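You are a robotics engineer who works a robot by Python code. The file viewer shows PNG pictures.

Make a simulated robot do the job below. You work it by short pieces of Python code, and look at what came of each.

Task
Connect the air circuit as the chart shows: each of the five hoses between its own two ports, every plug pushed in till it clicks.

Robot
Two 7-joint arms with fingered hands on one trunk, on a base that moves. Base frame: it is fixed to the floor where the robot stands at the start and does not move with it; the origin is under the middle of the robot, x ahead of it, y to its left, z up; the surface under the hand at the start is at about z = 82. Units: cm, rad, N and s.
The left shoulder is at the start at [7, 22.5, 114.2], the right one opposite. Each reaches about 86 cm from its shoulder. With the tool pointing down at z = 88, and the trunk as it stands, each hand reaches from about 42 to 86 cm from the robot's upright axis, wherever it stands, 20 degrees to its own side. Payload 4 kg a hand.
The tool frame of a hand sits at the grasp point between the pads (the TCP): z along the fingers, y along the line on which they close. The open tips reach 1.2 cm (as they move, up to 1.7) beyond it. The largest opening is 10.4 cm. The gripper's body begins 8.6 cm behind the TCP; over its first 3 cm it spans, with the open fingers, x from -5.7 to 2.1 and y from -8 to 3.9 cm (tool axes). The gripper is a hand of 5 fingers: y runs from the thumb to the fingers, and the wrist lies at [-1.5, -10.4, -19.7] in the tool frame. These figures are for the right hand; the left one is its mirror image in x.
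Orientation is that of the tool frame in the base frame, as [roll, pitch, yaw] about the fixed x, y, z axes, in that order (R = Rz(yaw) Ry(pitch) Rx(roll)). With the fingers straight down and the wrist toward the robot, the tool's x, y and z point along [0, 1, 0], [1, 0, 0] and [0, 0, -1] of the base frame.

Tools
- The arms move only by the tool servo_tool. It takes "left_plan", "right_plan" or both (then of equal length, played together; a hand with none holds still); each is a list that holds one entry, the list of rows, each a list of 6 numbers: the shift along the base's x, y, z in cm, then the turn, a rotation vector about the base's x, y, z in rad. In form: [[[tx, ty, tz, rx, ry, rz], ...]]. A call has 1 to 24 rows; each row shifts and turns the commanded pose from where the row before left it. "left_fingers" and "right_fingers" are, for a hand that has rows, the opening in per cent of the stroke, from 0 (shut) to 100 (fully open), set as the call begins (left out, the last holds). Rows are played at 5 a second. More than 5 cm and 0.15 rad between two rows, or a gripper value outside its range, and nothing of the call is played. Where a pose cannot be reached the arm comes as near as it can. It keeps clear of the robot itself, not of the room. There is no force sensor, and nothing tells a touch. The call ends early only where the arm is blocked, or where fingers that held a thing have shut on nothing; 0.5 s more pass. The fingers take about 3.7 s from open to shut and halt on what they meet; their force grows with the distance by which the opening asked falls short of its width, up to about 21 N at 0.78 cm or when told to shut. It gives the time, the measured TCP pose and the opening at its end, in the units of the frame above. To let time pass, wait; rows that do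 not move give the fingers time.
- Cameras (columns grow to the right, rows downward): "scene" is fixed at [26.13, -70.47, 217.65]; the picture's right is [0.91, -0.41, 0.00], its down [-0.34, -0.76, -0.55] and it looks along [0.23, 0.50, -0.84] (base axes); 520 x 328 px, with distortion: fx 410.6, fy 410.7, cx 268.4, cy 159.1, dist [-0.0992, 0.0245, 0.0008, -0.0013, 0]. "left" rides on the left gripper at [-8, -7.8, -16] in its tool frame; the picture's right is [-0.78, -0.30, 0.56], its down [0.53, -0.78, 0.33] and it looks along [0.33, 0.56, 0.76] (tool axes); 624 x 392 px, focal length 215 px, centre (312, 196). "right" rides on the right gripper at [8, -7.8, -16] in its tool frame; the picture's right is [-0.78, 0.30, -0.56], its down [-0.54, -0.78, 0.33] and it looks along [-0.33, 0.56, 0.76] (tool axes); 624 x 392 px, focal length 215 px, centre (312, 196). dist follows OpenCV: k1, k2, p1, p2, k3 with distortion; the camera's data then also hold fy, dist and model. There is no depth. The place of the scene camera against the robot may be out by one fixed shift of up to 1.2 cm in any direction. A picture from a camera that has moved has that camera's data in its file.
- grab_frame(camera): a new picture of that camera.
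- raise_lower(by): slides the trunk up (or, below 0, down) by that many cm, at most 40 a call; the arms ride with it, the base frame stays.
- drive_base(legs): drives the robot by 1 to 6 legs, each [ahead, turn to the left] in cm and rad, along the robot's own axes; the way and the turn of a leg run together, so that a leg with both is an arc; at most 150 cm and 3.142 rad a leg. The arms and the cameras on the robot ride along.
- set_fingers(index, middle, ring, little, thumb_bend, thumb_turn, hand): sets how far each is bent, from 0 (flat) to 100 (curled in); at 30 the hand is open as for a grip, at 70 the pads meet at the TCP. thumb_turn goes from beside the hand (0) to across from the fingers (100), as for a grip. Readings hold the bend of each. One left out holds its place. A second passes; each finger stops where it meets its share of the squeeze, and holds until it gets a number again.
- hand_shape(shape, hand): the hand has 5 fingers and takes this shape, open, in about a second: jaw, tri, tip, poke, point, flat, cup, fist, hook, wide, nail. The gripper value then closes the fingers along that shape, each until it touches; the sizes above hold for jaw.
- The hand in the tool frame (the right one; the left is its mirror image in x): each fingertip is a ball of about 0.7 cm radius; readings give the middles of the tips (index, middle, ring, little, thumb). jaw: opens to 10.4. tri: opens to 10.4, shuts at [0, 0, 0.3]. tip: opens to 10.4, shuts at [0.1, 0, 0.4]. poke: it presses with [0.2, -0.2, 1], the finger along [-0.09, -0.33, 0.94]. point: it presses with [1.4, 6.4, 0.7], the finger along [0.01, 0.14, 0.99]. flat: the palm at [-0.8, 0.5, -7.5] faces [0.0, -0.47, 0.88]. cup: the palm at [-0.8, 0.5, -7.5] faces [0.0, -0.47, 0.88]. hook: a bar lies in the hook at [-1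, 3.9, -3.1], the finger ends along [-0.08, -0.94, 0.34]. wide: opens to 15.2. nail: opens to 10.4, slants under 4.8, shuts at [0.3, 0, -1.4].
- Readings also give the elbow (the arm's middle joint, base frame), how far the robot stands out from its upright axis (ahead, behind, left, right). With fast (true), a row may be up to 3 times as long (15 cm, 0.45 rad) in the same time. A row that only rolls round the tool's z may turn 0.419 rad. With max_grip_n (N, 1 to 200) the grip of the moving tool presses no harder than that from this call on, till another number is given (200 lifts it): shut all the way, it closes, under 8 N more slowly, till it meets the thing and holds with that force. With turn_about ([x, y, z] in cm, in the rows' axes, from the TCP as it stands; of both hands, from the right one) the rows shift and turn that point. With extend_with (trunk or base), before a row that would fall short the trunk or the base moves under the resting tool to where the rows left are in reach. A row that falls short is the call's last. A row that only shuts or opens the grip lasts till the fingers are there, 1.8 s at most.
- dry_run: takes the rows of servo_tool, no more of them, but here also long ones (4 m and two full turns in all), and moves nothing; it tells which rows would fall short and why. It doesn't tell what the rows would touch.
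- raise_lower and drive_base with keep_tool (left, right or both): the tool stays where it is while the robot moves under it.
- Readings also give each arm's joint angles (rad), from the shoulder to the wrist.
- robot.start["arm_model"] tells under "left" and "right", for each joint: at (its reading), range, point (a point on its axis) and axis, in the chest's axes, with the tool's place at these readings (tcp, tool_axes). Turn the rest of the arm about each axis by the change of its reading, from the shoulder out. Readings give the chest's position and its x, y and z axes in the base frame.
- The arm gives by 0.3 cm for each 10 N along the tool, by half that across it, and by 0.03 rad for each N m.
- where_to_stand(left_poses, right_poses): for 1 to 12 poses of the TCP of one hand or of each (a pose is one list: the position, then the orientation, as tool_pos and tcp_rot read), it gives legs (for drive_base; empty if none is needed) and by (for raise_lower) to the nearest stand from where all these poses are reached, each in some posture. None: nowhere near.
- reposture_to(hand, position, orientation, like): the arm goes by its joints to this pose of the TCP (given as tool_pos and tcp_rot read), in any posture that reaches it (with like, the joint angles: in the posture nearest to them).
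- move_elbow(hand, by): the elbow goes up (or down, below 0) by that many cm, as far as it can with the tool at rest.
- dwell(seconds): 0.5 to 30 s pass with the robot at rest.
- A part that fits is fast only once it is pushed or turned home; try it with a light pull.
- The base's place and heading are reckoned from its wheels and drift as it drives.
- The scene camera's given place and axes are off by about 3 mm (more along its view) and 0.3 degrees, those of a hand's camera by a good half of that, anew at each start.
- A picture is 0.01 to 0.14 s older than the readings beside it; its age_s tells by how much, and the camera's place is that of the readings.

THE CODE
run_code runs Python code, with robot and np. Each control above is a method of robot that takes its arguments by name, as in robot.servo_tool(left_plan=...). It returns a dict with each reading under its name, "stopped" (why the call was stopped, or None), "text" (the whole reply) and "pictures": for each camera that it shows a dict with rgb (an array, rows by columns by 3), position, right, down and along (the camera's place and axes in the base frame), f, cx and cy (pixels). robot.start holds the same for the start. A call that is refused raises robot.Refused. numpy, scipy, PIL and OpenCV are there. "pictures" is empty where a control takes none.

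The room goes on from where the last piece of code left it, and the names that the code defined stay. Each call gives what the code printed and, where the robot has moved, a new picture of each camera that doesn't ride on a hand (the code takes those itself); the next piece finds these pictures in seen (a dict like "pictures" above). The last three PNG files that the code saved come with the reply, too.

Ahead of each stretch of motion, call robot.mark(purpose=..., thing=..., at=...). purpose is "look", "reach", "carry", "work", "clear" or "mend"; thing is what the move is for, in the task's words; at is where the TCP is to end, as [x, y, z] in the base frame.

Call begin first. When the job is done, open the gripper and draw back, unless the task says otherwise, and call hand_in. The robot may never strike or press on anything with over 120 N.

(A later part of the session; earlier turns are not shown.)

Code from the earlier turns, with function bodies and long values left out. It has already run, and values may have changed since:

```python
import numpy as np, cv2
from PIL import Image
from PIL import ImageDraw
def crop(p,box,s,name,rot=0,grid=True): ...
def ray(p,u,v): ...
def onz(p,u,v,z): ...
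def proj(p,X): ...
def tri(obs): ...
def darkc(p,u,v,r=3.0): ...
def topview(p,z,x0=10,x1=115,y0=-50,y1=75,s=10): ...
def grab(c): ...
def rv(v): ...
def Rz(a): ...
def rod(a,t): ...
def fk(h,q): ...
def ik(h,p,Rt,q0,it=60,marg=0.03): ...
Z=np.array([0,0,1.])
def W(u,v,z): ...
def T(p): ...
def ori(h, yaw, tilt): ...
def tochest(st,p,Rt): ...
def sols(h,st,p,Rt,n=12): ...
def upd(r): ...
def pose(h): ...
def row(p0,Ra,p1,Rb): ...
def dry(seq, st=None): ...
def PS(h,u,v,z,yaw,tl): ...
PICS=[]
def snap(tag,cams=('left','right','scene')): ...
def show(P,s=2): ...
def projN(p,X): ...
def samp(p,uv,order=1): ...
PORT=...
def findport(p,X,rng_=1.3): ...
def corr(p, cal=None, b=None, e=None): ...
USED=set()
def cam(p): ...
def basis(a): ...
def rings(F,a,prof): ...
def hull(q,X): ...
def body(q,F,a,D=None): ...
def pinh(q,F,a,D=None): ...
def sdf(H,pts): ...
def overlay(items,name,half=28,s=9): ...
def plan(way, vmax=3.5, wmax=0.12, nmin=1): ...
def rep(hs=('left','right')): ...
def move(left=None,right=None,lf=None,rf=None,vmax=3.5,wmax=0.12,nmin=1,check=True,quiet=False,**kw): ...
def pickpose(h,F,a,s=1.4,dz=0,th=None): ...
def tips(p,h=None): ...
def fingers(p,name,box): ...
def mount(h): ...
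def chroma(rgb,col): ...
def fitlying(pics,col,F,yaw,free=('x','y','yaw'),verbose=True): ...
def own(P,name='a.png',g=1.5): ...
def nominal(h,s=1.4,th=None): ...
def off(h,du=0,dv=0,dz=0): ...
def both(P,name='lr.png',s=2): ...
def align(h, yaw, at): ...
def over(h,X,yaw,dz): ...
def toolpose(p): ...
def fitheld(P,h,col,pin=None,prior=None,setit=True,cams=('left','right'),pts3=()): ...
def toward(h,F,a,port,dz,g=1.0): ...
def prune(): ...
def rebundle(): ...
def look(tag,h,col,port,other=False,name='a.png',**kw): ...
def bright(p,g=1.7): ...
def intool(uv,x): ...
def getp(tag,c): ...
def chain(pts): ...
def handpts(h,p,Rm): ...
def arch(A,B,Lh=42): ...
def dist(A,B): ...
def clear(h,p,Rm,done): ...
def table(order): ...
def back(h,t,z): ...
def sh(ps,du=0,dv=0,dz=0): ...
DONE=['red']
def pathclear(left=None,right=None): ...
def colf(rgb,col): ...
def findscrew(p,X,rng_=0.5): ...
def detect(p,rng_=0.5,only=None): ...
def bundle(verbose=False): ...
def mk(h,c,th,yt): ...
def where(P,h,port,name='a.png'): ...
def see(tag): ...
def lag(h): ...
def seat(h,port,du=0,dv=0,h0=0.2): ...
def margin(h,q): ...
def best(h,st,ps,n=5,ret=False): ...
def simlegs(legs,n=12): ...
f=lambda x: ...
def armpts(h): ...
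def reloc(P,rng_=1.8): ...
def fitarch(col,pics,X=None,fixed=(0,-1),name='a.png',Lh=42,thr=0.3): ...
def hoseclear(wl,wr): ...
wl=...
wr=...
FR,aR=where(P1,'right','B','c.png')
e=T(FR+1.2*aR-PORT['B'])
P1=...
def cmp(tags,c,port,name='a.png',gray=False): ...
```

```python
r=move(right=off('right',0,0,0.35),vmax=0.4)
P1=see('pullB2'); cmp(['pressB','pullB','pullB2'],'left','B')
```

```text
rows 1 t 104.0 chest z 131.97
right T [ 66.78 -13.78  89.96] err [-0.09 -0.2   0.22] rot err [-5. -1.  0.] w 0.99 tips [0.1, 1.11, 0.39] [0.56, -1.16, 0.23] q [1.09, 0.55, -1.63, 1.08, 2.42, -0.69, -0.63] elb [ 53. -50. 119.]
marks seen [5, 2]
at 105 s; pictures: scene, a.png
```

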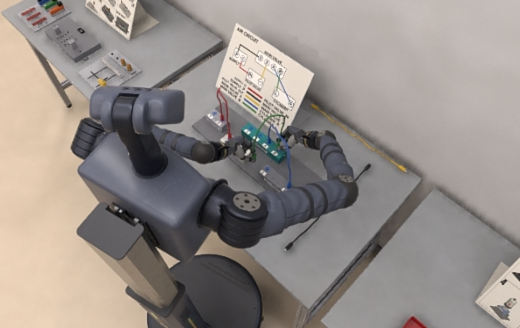

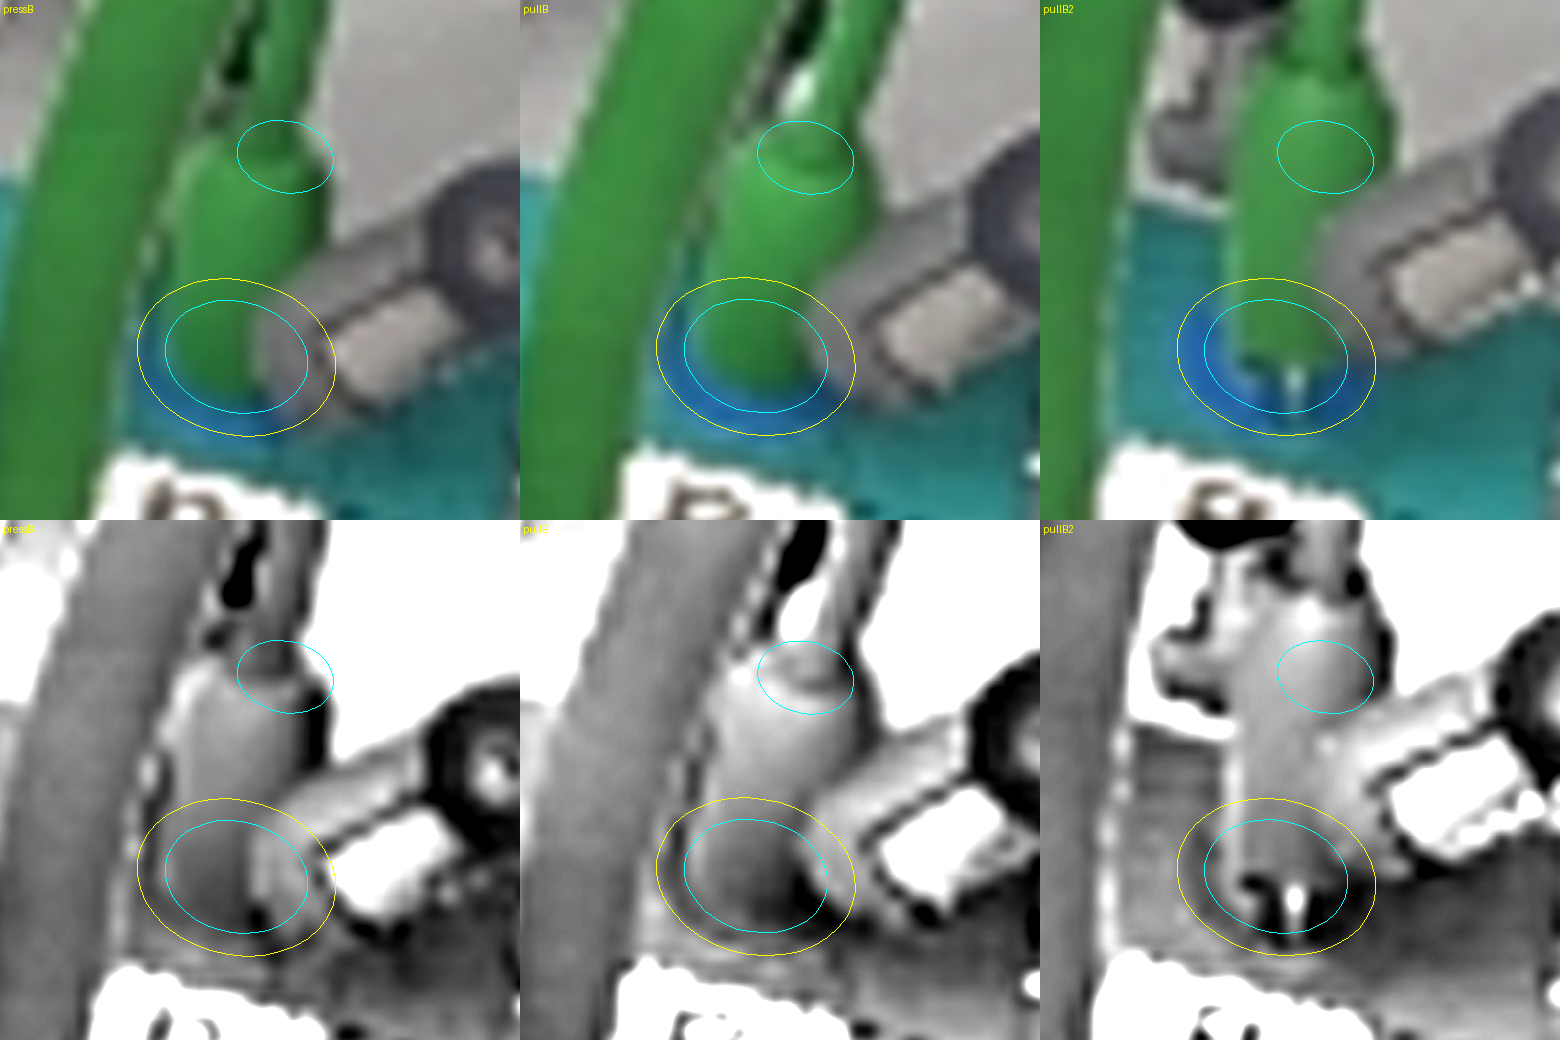

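```python
robot.mark(purpose="mend",thing="green hose plug into main valve B",at=(PORT['B']+[0,0,1.5]).round(1).tolist())
r=move(right=off('right',0,0,1.7),vmax=0.7)
P1,FR,aR=look('reB','right','green','B'); own(P1,'b.png')
```

```text
rows 4 t 106.8 chest z 131.97
right T [ 66.8  -13.7   91.53] err [-0.06 -0.11  0.09] rot err [-5. -1.  2.] w 0.97 tips [0.1, 1.11, 0.39] [0.22, -1.31, 0.21] q [1.12, 0.57, -1.64, 1.14, 2.4, -0.68, -0.58] elb [ 53. -51. 119.]
ports seen [4, 1]
right in tool: centre [ 0.25 -0.02  0.27] theta 56.2 ytilt -7.2 | tip [ 66.18 -13.49  88.72] lean deg [-6.6 -2. ] off [0.31 0.3 ] rms 0.11
tip - port [-0.34 -0.01  1.46] face - port [-0.21  0.03  2.65] tcp seen [ 66.8  -13.58  91.45]
at 107 s; pictures: scene, a.png, b.png
```

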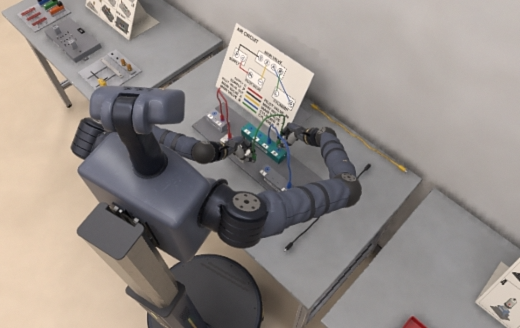

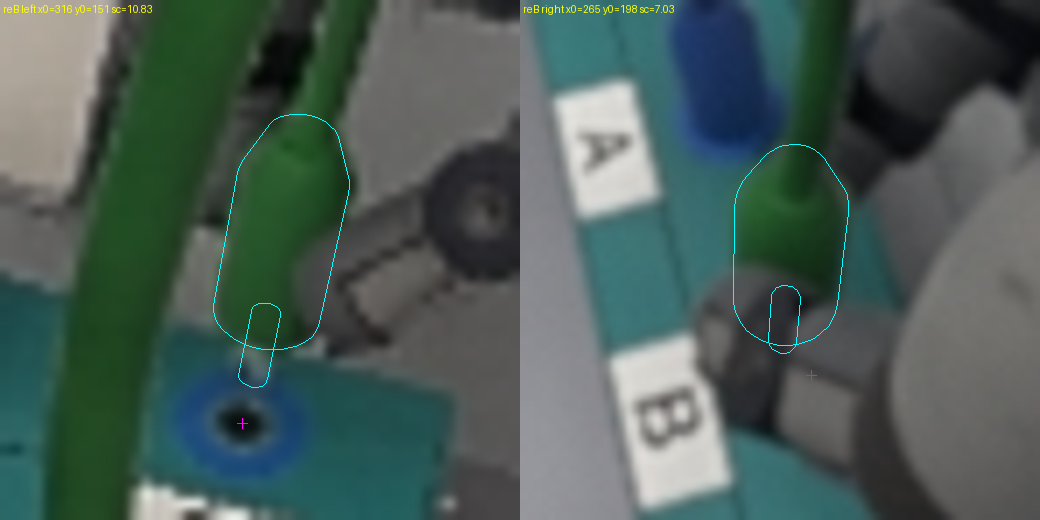

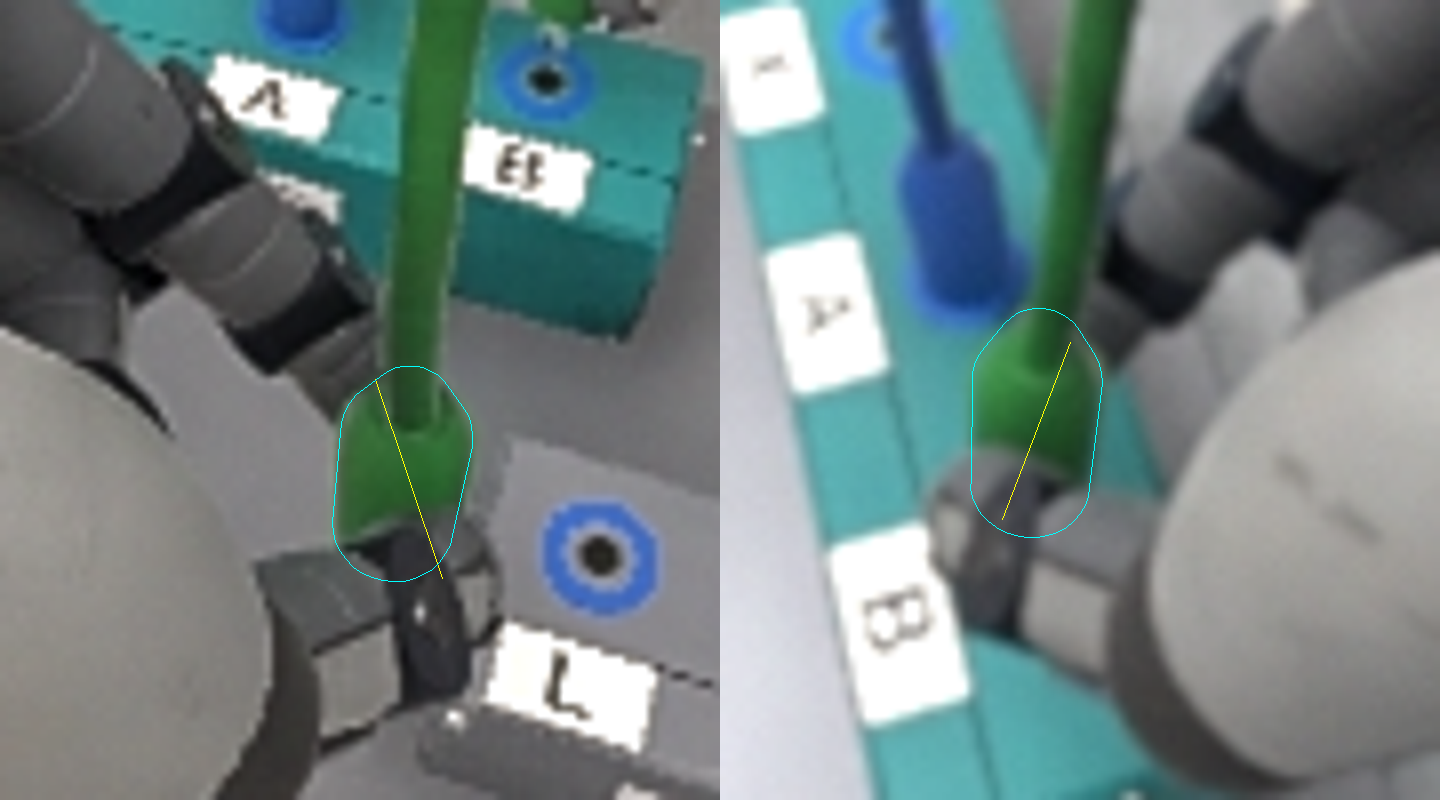

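```python
tg=toward('right',FR,aR,'B',0.2,g=.85); print(clear('right',*tg,DONE),clear('right',*sh(tg,0,0,-1.6),DONE))
r=move(right=tg,vmax=0.6,wmax=.05)
P1=see('nearB3'); FR,aR=where(P1,'right','B','c.png'); print(P1['right']['obs'].keys(),P1['right'].get('e'))
fitheld(P1,'right','green',setit=False); print(T(PORT['B']))
```

```text
(np.float64(2.3), np.float64(2.3)) (np.float64(2.2), np.float64(1.6))
rows 4 t 108.3 chest z 132.07
right T [ 66.92 -13.75  90.34] err [-0.02 -0.09  0.11] rot err [3. 3. 6.] w 0.97 tips [0.1, 1.11, 0.39] [0.3, -1.26, 0.29] q [1.08, 0.59, -1.62, 1.16, 2.41, -0.61, -0.7] elb [ 52. -51. 118.]
marks seen [5, 3]
tip-port [ 0.05 -0.06  0.37] lean [-1.2 -0.2]
dict_keys(['S', 'OUT', 'L']) [-0.01  -0.025  0.008 -0.     0.    -0.   ]
right in tool: centre [0.43 0.69 0.27] theta 46.9 ytilt -65.9 | tip [ 65.76 -14.91  89.15] lean deg [-23.8 -43.4] off [-2.91  1.47] rms 0.25
[ 66.525 -13.476  87.256]
at 109 s; pictures: scene, c.png
```

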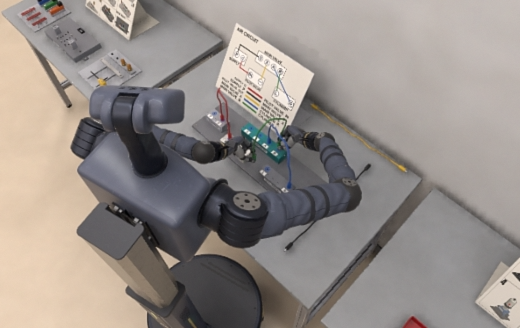

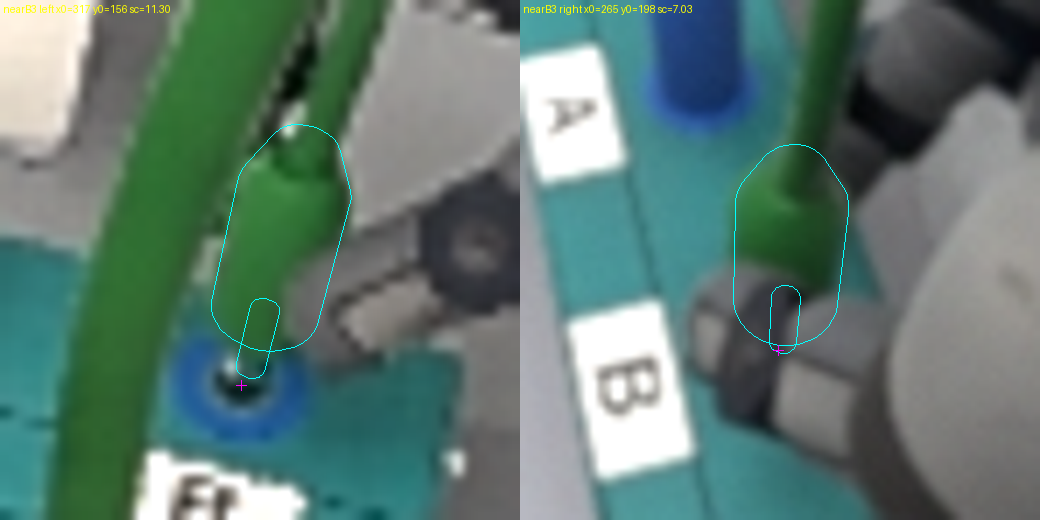

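```python
P1=seat('right','B',0,0,h0=0.33)
```

```text
rows 5 t 110.1 chest z 132.07
right T [ 67.03 -13.83  89.29] err [ 0.09 -0.17  0.49] rot err [6. 3. 1.] w 0.93 tips [0.1, 1.11, 0.39] [0.52, -1.13, 0.22] q [1.05, 0.57, -1.6, 1.12, 2.41, -0.62, -0.73] elb [ 52. -51. 118.]
marks seen [6, 3]
tip-port [ 0.11 -0.03 -0.73] lean [-1.1 -0. ]
rows 4 t 111.7 chest z 132.02
right T [ 67.02 -13.76  88.91] err [ 0.08 -0.1   1.26] rot err [10. -1. -3.] w 0.92 tips [0.1, 1.11, 0.39] [0.72, -1.04, 0.23] q [1.03, 0.56, -1.57, 1.1, 2.42, -0.62, -0.75] elb [ 52. -51. 117.]
marks seen [6, 3]
tip-port [ 0.21  0.02 -1.13] lean [-1.   0.3]
not deep
at 112 s; pictures: scene, a.png
```

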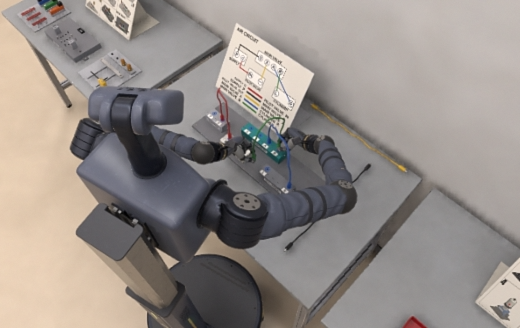

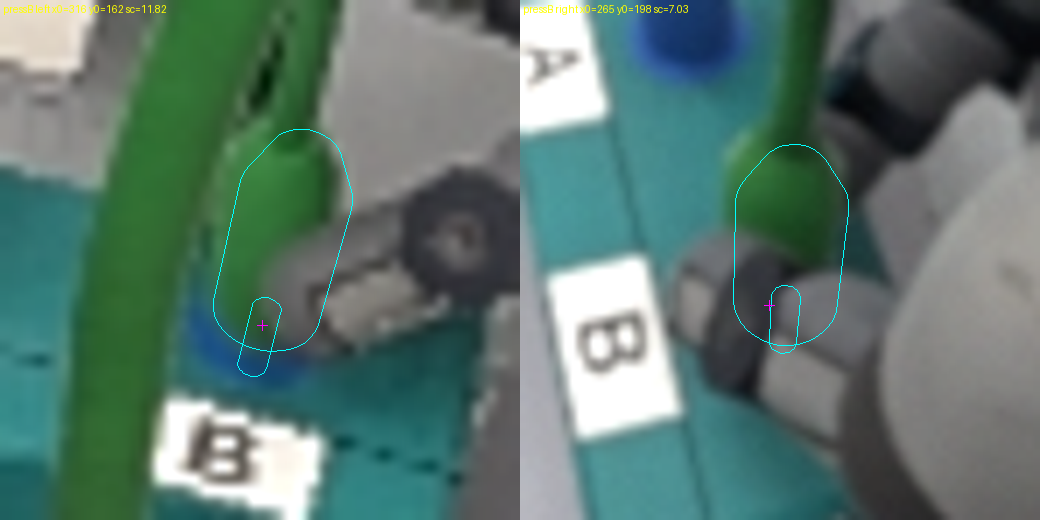

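```python
ps=[p for p in PICS if p['tag']=='pressB' and p['cam']=='left']; ps[0]['tag']='pressB0'
cmp(['pressB0','inB','pressB'],'left','B'); crop(bright(P1['left'],1.5),(290,70,470,220),7,'b.png'); crop(bright(P1['right'],1.5),(200,130,460,330),5,'c.png')
```

```text
at 112 s; pictures: a.png, b.png, c.png
```

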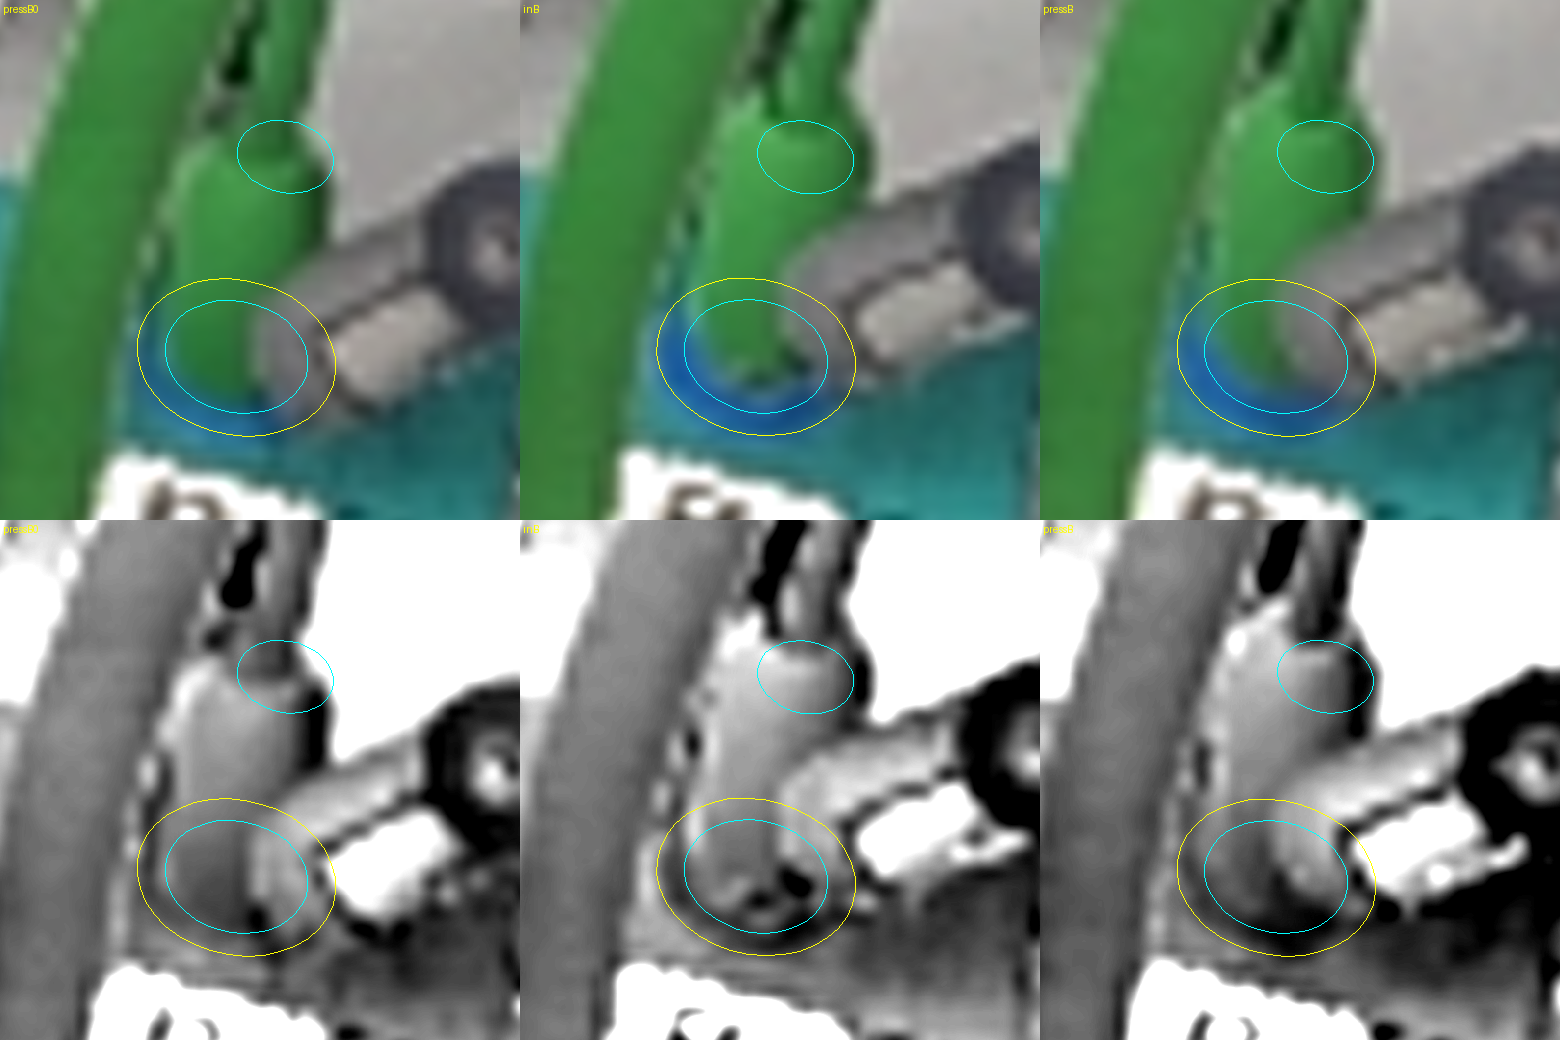

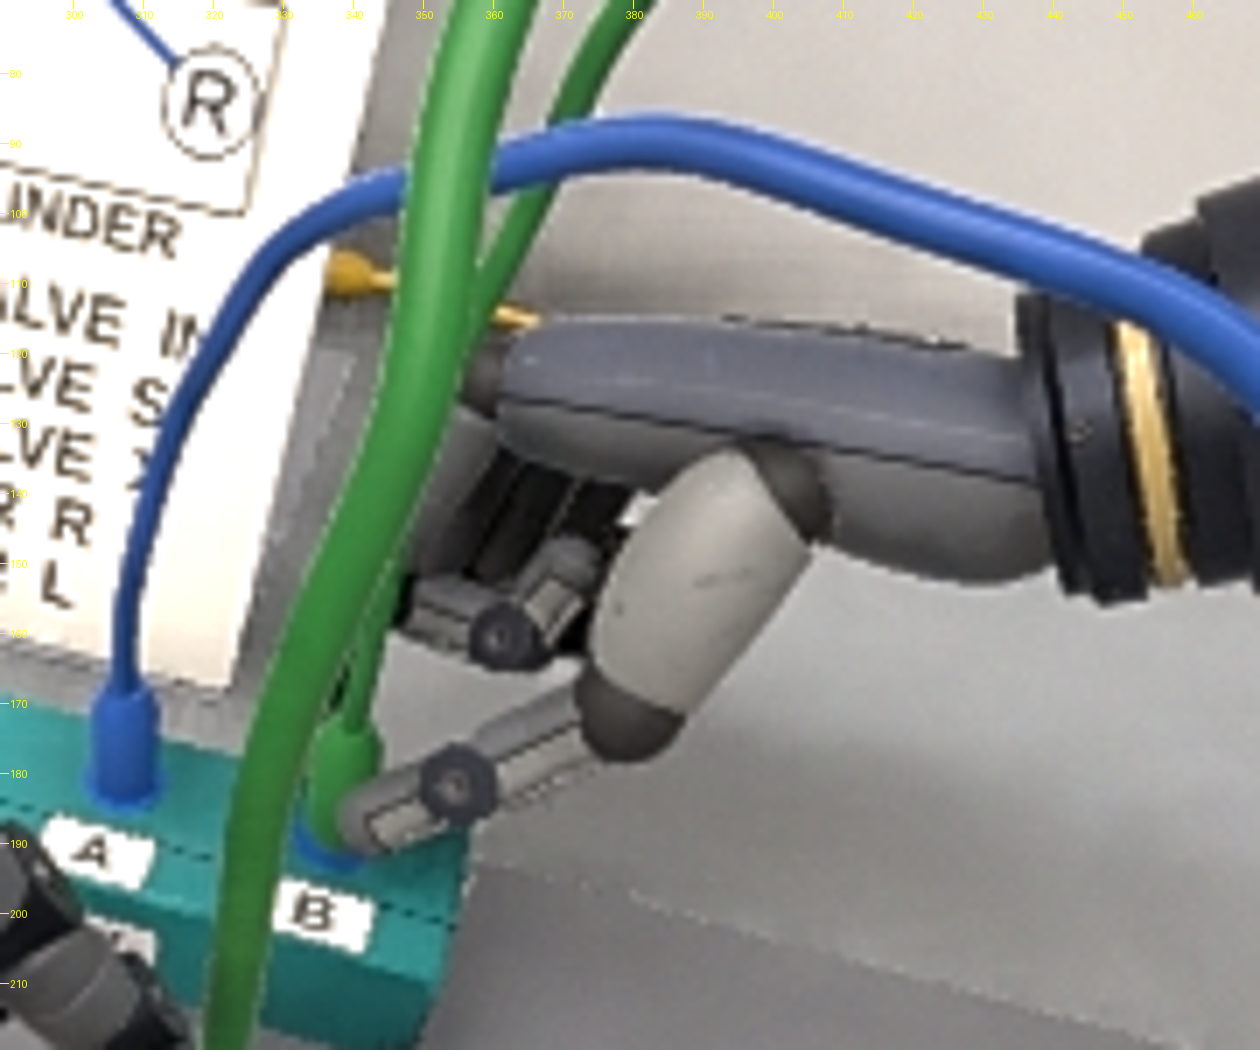

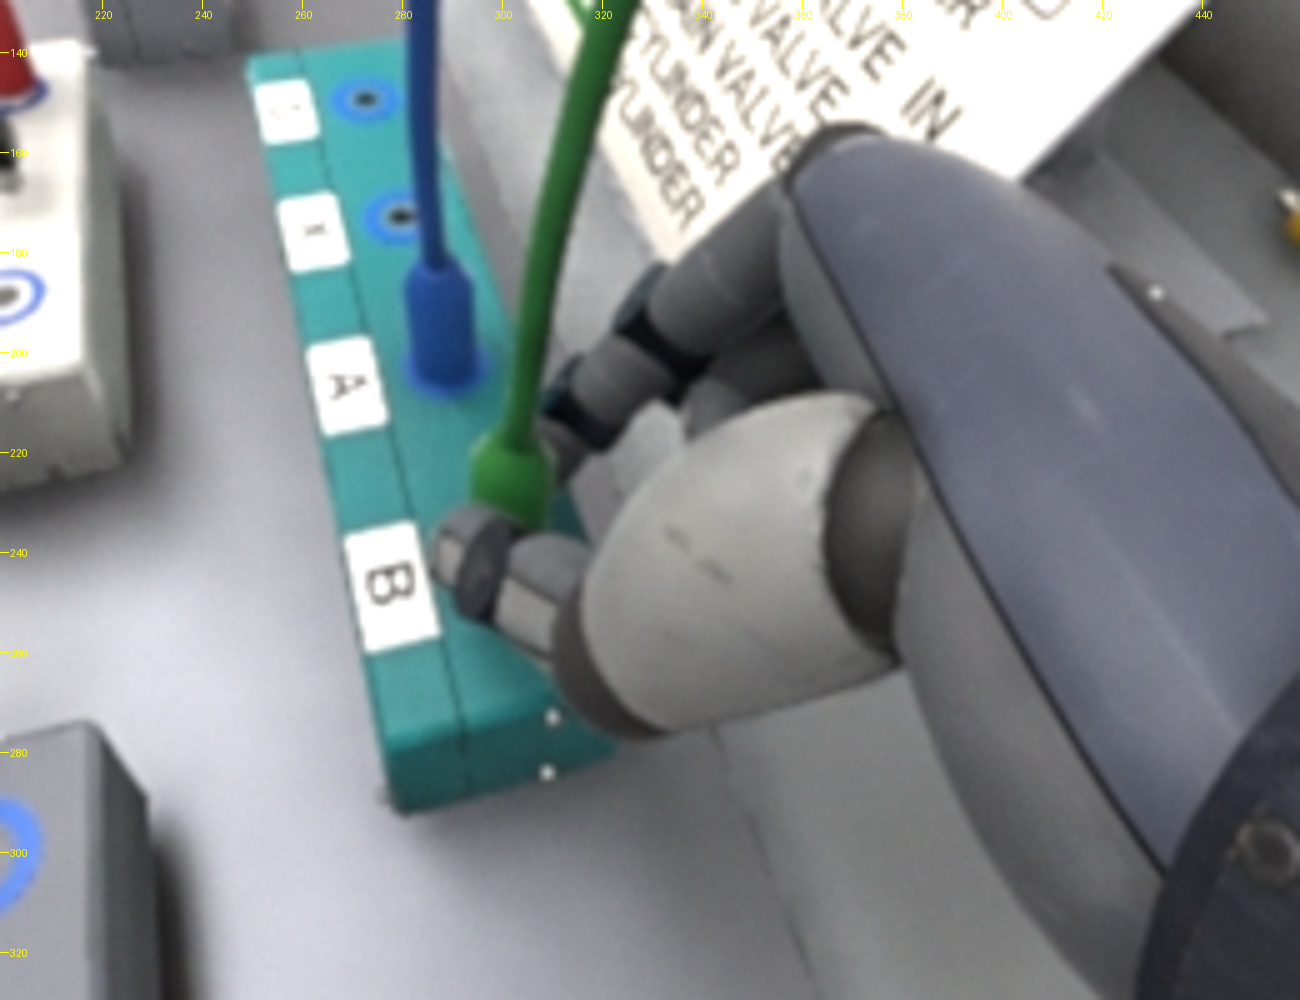

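```python
ps=[p for p in PICS if p['tag']=='pressB' and p['cam']=='right']; ps[0]['tag']='pressB0'
cmp(['pressB0','inB','pressB'],'right','B')
def cmpuv(p,port,x,y):
    q=cam(p); ce=projN(q,PORT[port]+1.5*Z); d=(PORT[port]-q['position'])@q['along']; hf=2.6*215/d; sc=520/(2*hf); return ce[0]-hf+x/sc,ce[1]-hf+y/sc
print(T(cam(P1['right'])['position']),T(cam(P1['left'])['position']))
```

```text
[ 63.845 -23.648 105.777] [ 44.814 -14.657 113.571]
at 112 s; pictures: a.png
```

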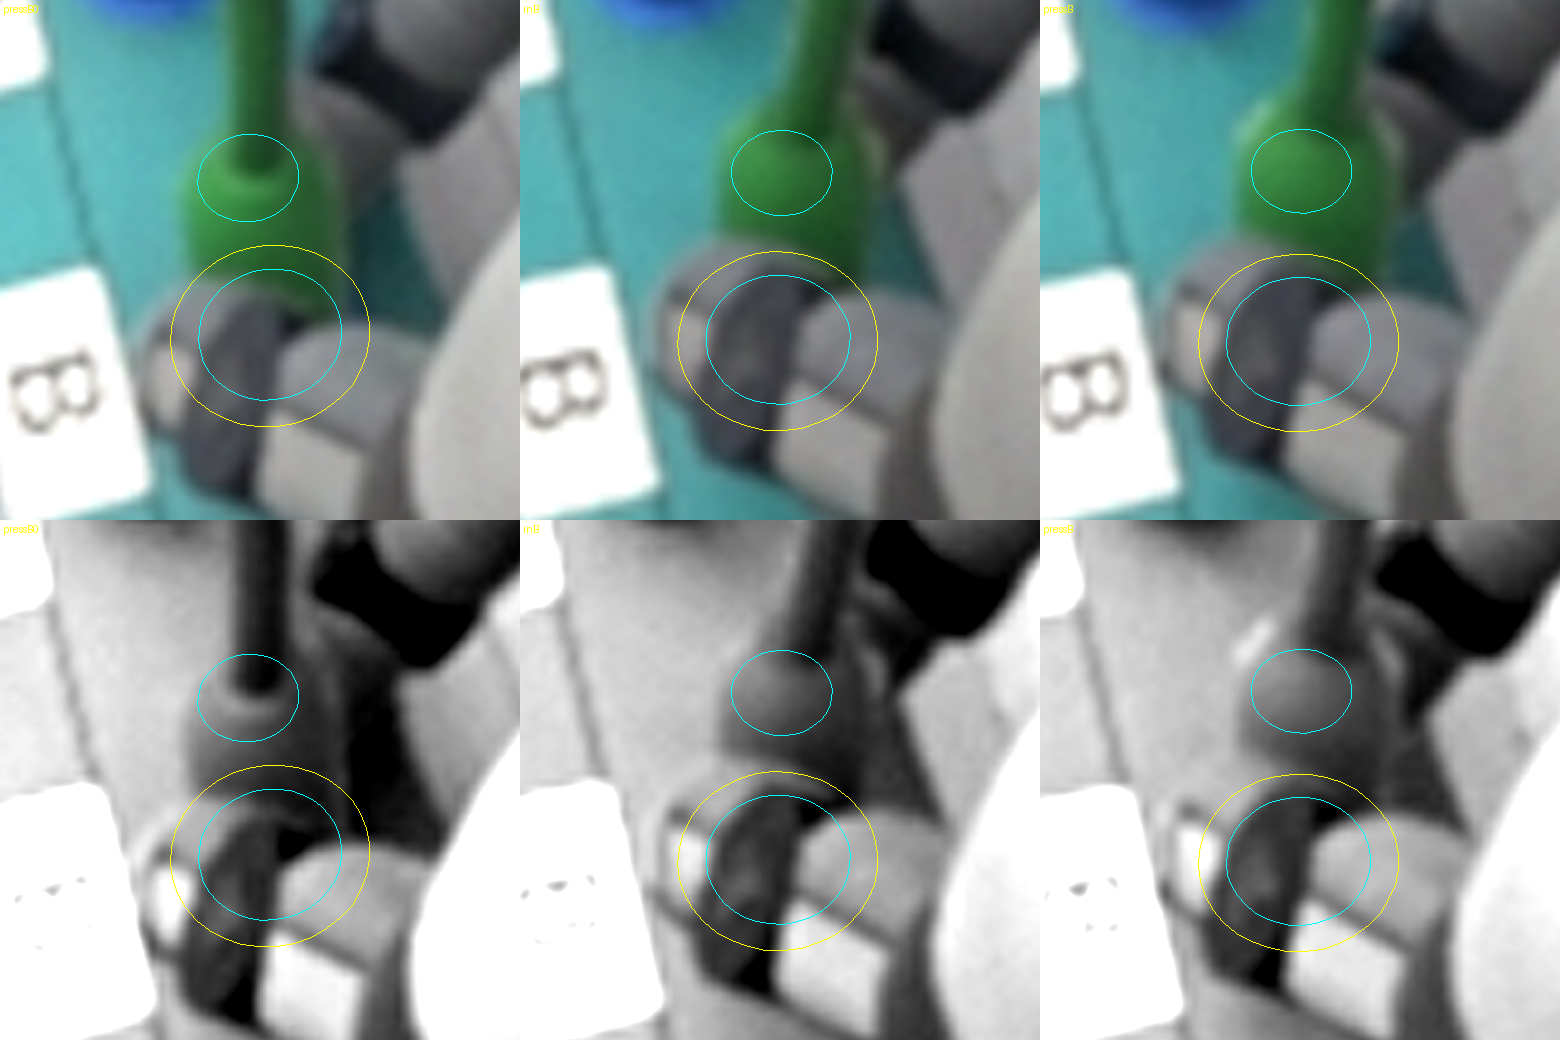

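```python
for t,a,b in [('pressB0',(272,140),(258,158)),('inB',(290,112),(290,122)),('pressB',(280,102),(285,115))]:
    pl_,pr_=getp(t,'left'),getp(t,'right'); X,e=tri([(cam(pl_),*cmpuv(pl_,'B',*a)),(cam(pr_),*cmpuv(pr_,'B',*b))]); print(t,T(X-PORT['B']),e)
    tp,tR=toolpose(pr_); print('  tips',[T(tp+tR@np.array(pr_['st']['right_fingertips'][i])-PORT['B']).round(2) for i in (0,4)])
```

```text
pressB0 [0.131 0.161 3.019] [array([0.01, 0.04]), array([ 0.02, -0.04])]
  tips [array([0.75, 1.03, 1.24]), array([-0.44, -0.9 ,  1.46])]
inB [0.254 0.121 3.409] [array([-0.21, -0.45]), array([-0.3,  0.8])]
  tips [array([0.83, 0.9 , 1.91]), array([-0.6 , -0.87,  2.03])]
pressB [0.249 0.2   3.446] [array([-0.09, -0.16]), array([-0.11,  0.3 ])]
  tips [array([0.92, 0.93, 1.52]), array([-0.62, -0.68,  1.75])]
at 112 s; pictures: none, as the robot has not moved
```

```python
r=move(right=[off('right',-0.3,-0.22,0.8),off('right',-0.33,-0.25,0.2)],vmax=0.3)
P1=see('pressB2'); where(P1,'right','B'); cmp(['pressB0','pressB','pressB2'],'left','B'); cmp(['pressB0','pressB','pressB2'],'right','B','b.png')
```

```text
rows 6 t 113.7 chest z 132.07
right T [ 66.88 -13.85  88.65] err [0.27 0.05 0.8 ] rot err [ 6. -0. -5.] w 0.93 tips [0.1, 1.11, 0.39] [0.62, -0.95, 0.19] q [1.02, 0.57, -1.58, 1.12, 2.4, -0.61, -0.74] elb [ 52. -51. 117.]
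marks seen [5, 3]
tip-port [-0.02 -0.13 -1.37] lean [-0.8  0.2]
at 114 s; pictures: scene, a.png, b.png
```

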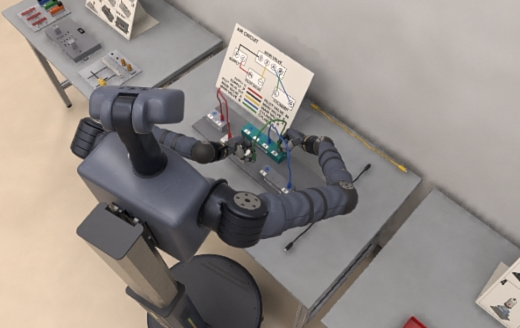

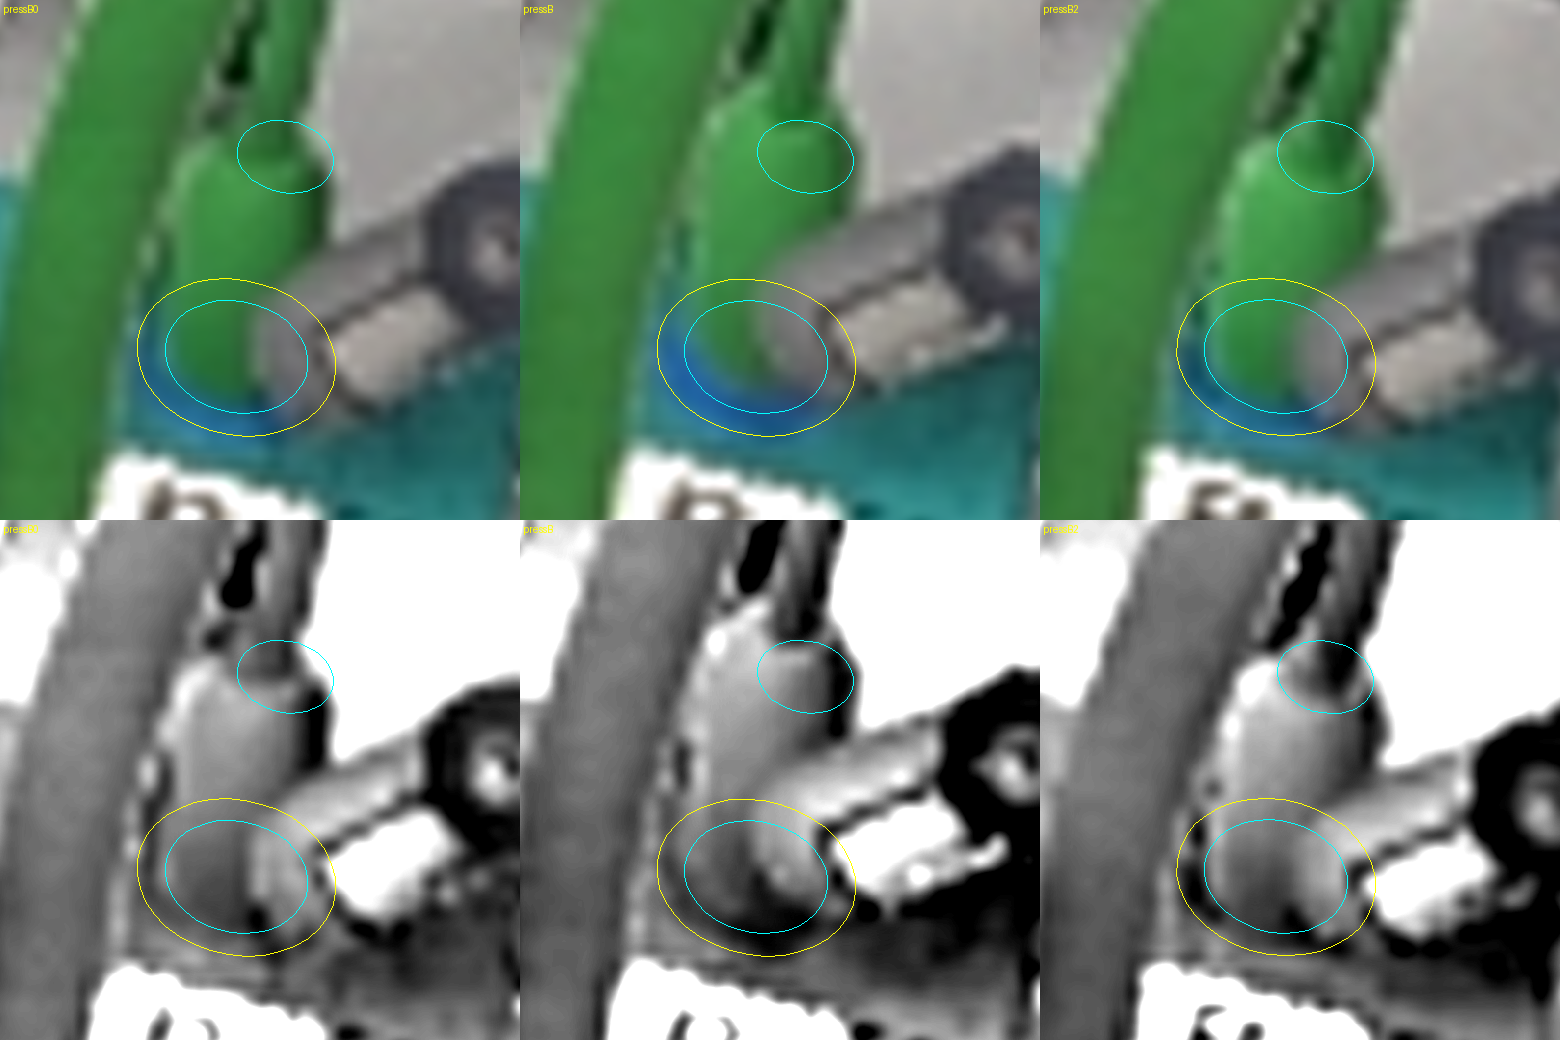

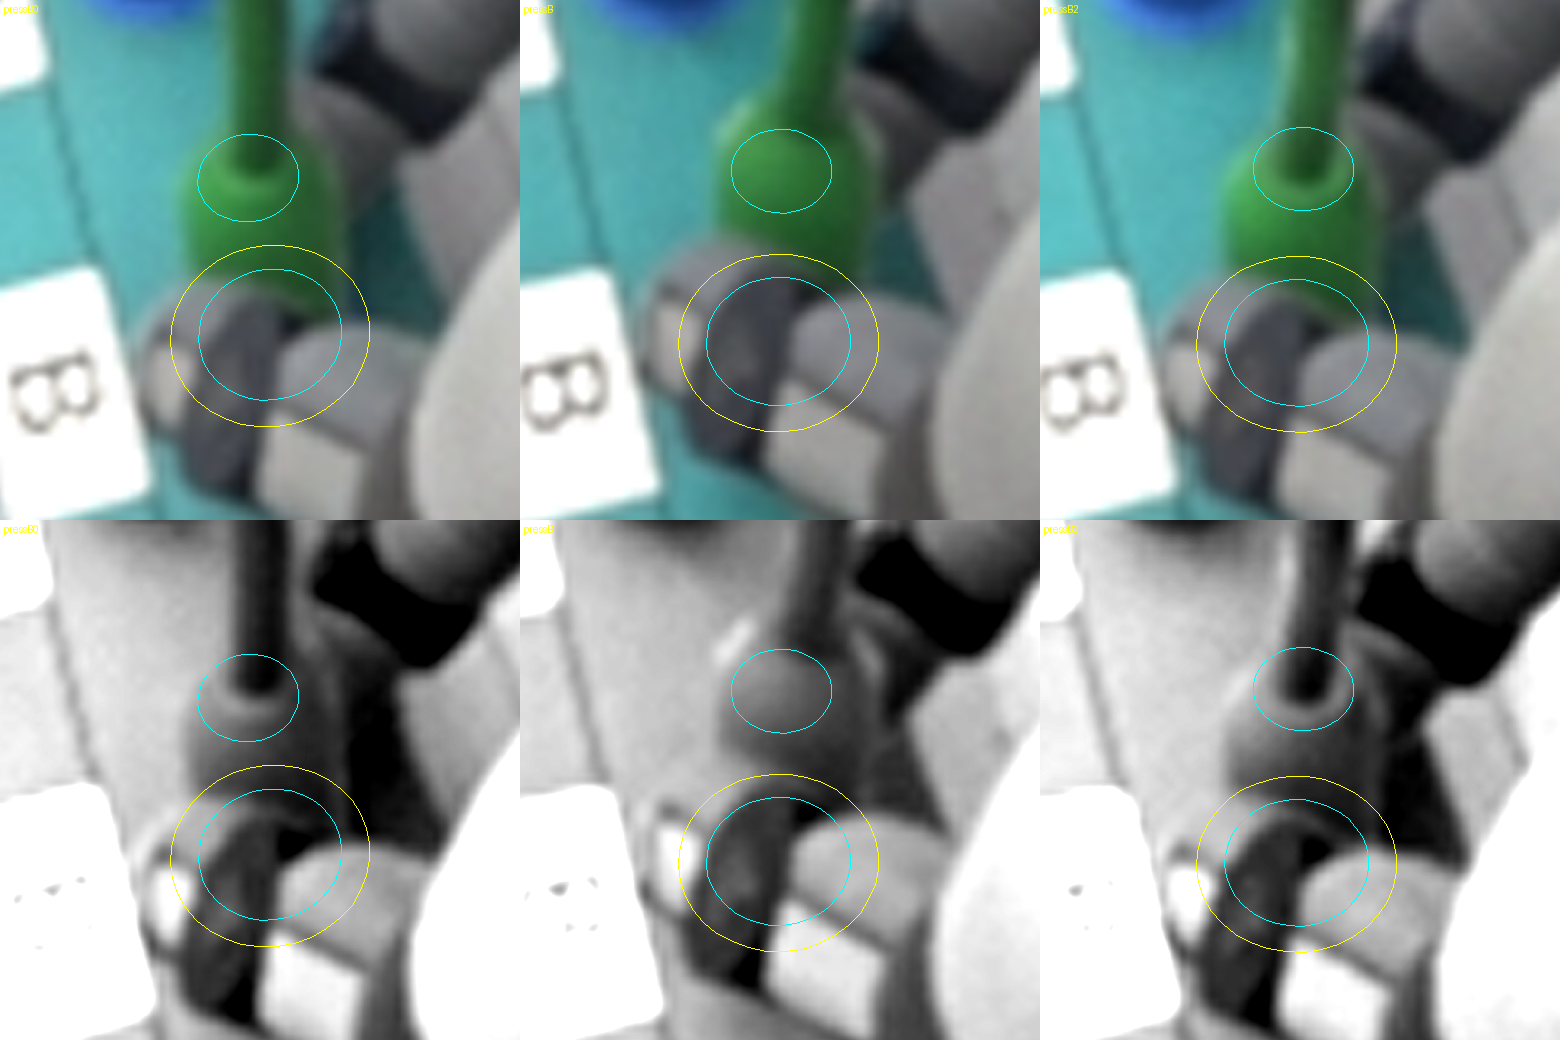

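```python
r=move(right=off('right',0.25,0.18,1.5),vmax=0.4)
P1=see('pullB3'); cmp(['pressB2','pullB3'],'left','B'); cmp(['pressB2','pullB3'],'right','B','b.png')
Image.fromarray(np.hstack([np.array(Image.open(n))[:520] for n in ('a.png','b.png')])).save('c.png')
import os; os.remove('a.png'); os.remove('b.png')
```

```text
rows 5 t 116.0 chest z 131.98
right T [ 66.84 -13.97  89.08] err [-0.02 -0.24 -0.27] rot err [-8.  2. -1.] w 0.8 tips [0.1, 1.11, 0.39] [0.4, -1.11, 0.14] q [1.04, 0.58, -1.59, 1.14, 2.38, -0.61, -0.7] elb [ 52. -52. 117.]
marks seen [5, 3]
at 117 s; pictures: scene
```

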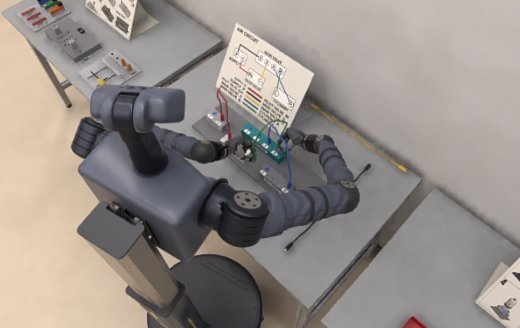

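```python
def cmp(tags,c,port,name='a.png'):
    cs=('left','right'); out=Image.new('RGB',(400*len(tags),800))
    for j,c in enumerate(cs):
      for i,t in enumerate(tags):
        q=cam(getp(t,c)); ce=projN(q,PORT[port]+1.5*Z); d=(PORT[port]-q['position'])@q['along']; hf=2.6*215/d; x0,y0=ce[0]-hf,ce[1]-hf; sc=400/(2*hf)
        I=Image.fromarray(cv2.warpAffine(bright(getp(t,c))['rgb'],np.array([[sc,0,-x0*sc],[0,sc,-y0*sc]]),(400,400),flags=cv2.INTER_CUBIC))
        dr=ImageDraw.Draw(I); tf=lambda H:[tuple(v) for v in (np.vstack([H,H[:1]])-[x0,y0])*sc]
        for s_,r_ in ((0,.72),(3,.45),(0,1.0)): dr.line(tf(projN(q,rings(PORT[port],-Z,[(s_,r_)]))),fill=(0,255,255) if r_<1 else (255,255,0))
        dr.text((3,3),t+' '+c,fill=(255,255,0)); out.paste(I,(400*i,400*j))
    out.save(name)
def cmpuv(p,port,x,y):
    q=cam(p); ce=projN(q,PORT[port]+1.5*Z); d=(PORT[port]-q['position'])@q['along']; hf=2.6*215/d; sc=400/(2*hf); return ce[0]-hf+(x%400)/sc,ce[1]-hf+(y%400)/sc
cmp(['pressB2','pullB3'],None,'B')
```

```text
at 117 s; pictures: a.png
```

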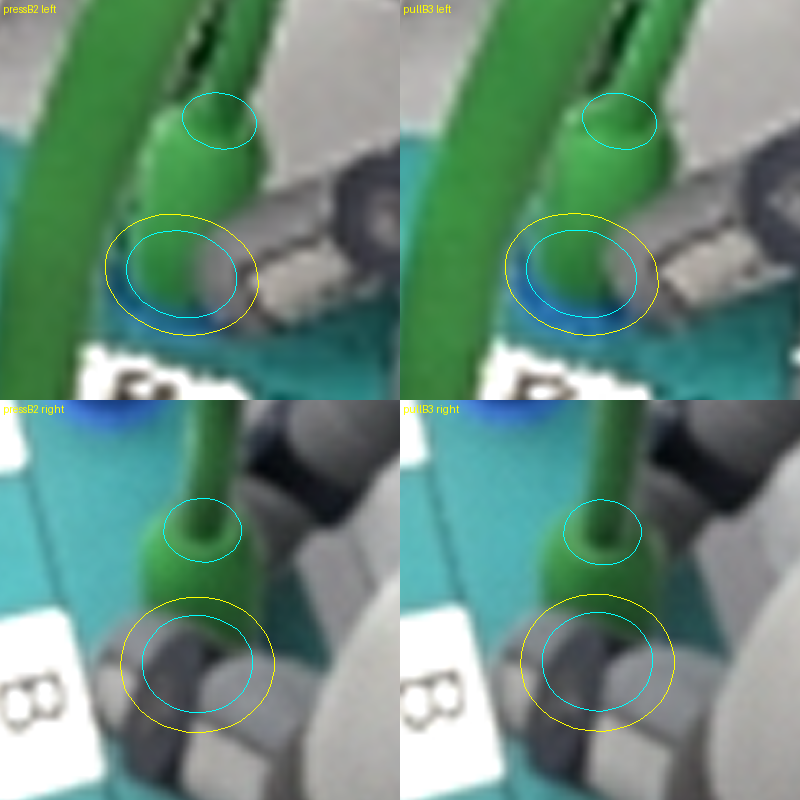

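```python
robot.mark(purpose="clear",thing="green hose plug in main valve B",at=W(71,-20,93).round(1).tolist())
r=move(right=off('right',0,-0.1,-0.35),rf=30,quiet=True)
wr=[back('right',3,2.5),PS('right',71,-20,93,60,-40)]; wl=[over('left',PORT['L']+W(-1,1,0),42,3.5),over('left','L',45,1.3)]
assert pathclear(wl,wr)>1
robot.mark(purpose="carry",thing="green hose plug to cylinder L",at=wl[-1][0].round(1).tolist())
r=move(left=wl,right=wr,vmax=2.0,wmax=.1)
P1,FL,aL=look('nearL','left','green','L'); both(P1)
```

```text
clearance {'left': array([8.6, 7.2]), 'right': array([2.8, 2.5])} hand-hand 9.4
rows 6 t 119.4 chest z 131.91
left T [ 57.16 -16.35  91.47] err [0.06 0.01 0.02] rot err [-3.  1.  4.] w 0.85 tips [-0.13, 1.1, 0.48] [-0.13, -1.43, 0.36] q [0.58, 0.31, -1.42, 1.86, -0.25, -1.39, 2.24] elb [ 27.  14. 105.]
right T [ 70.92 -20.19  93.23] err [-0.08 -0.19  0.23] rot err [ 0. -0. -7.] w 3.32 tips [0.04, 2.33, 0.44] [-0.04, -2.36, 0.31] q [1.12, 0.58, -1.53, 0.9, 2.42, -0.99, -0.7] elb [ 53. -51. 120.]
ports seen [3, 2]
left in tool: centre [-0.1  -0.18  0.37] theta 55.1 ytilt -0.8 | tip [ 57.27 -16.63  88.49] lean deg [ 2.4 -2.5] off [-0.09  0.39] rms 0.09
tip - port [0.01 0.03 1.23] face - port [-0.04  0.08  2.43] tcp seen [ 57.06 -16.17  91.41]
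at 120 s; pictures: scene, a.png, lr.png
```

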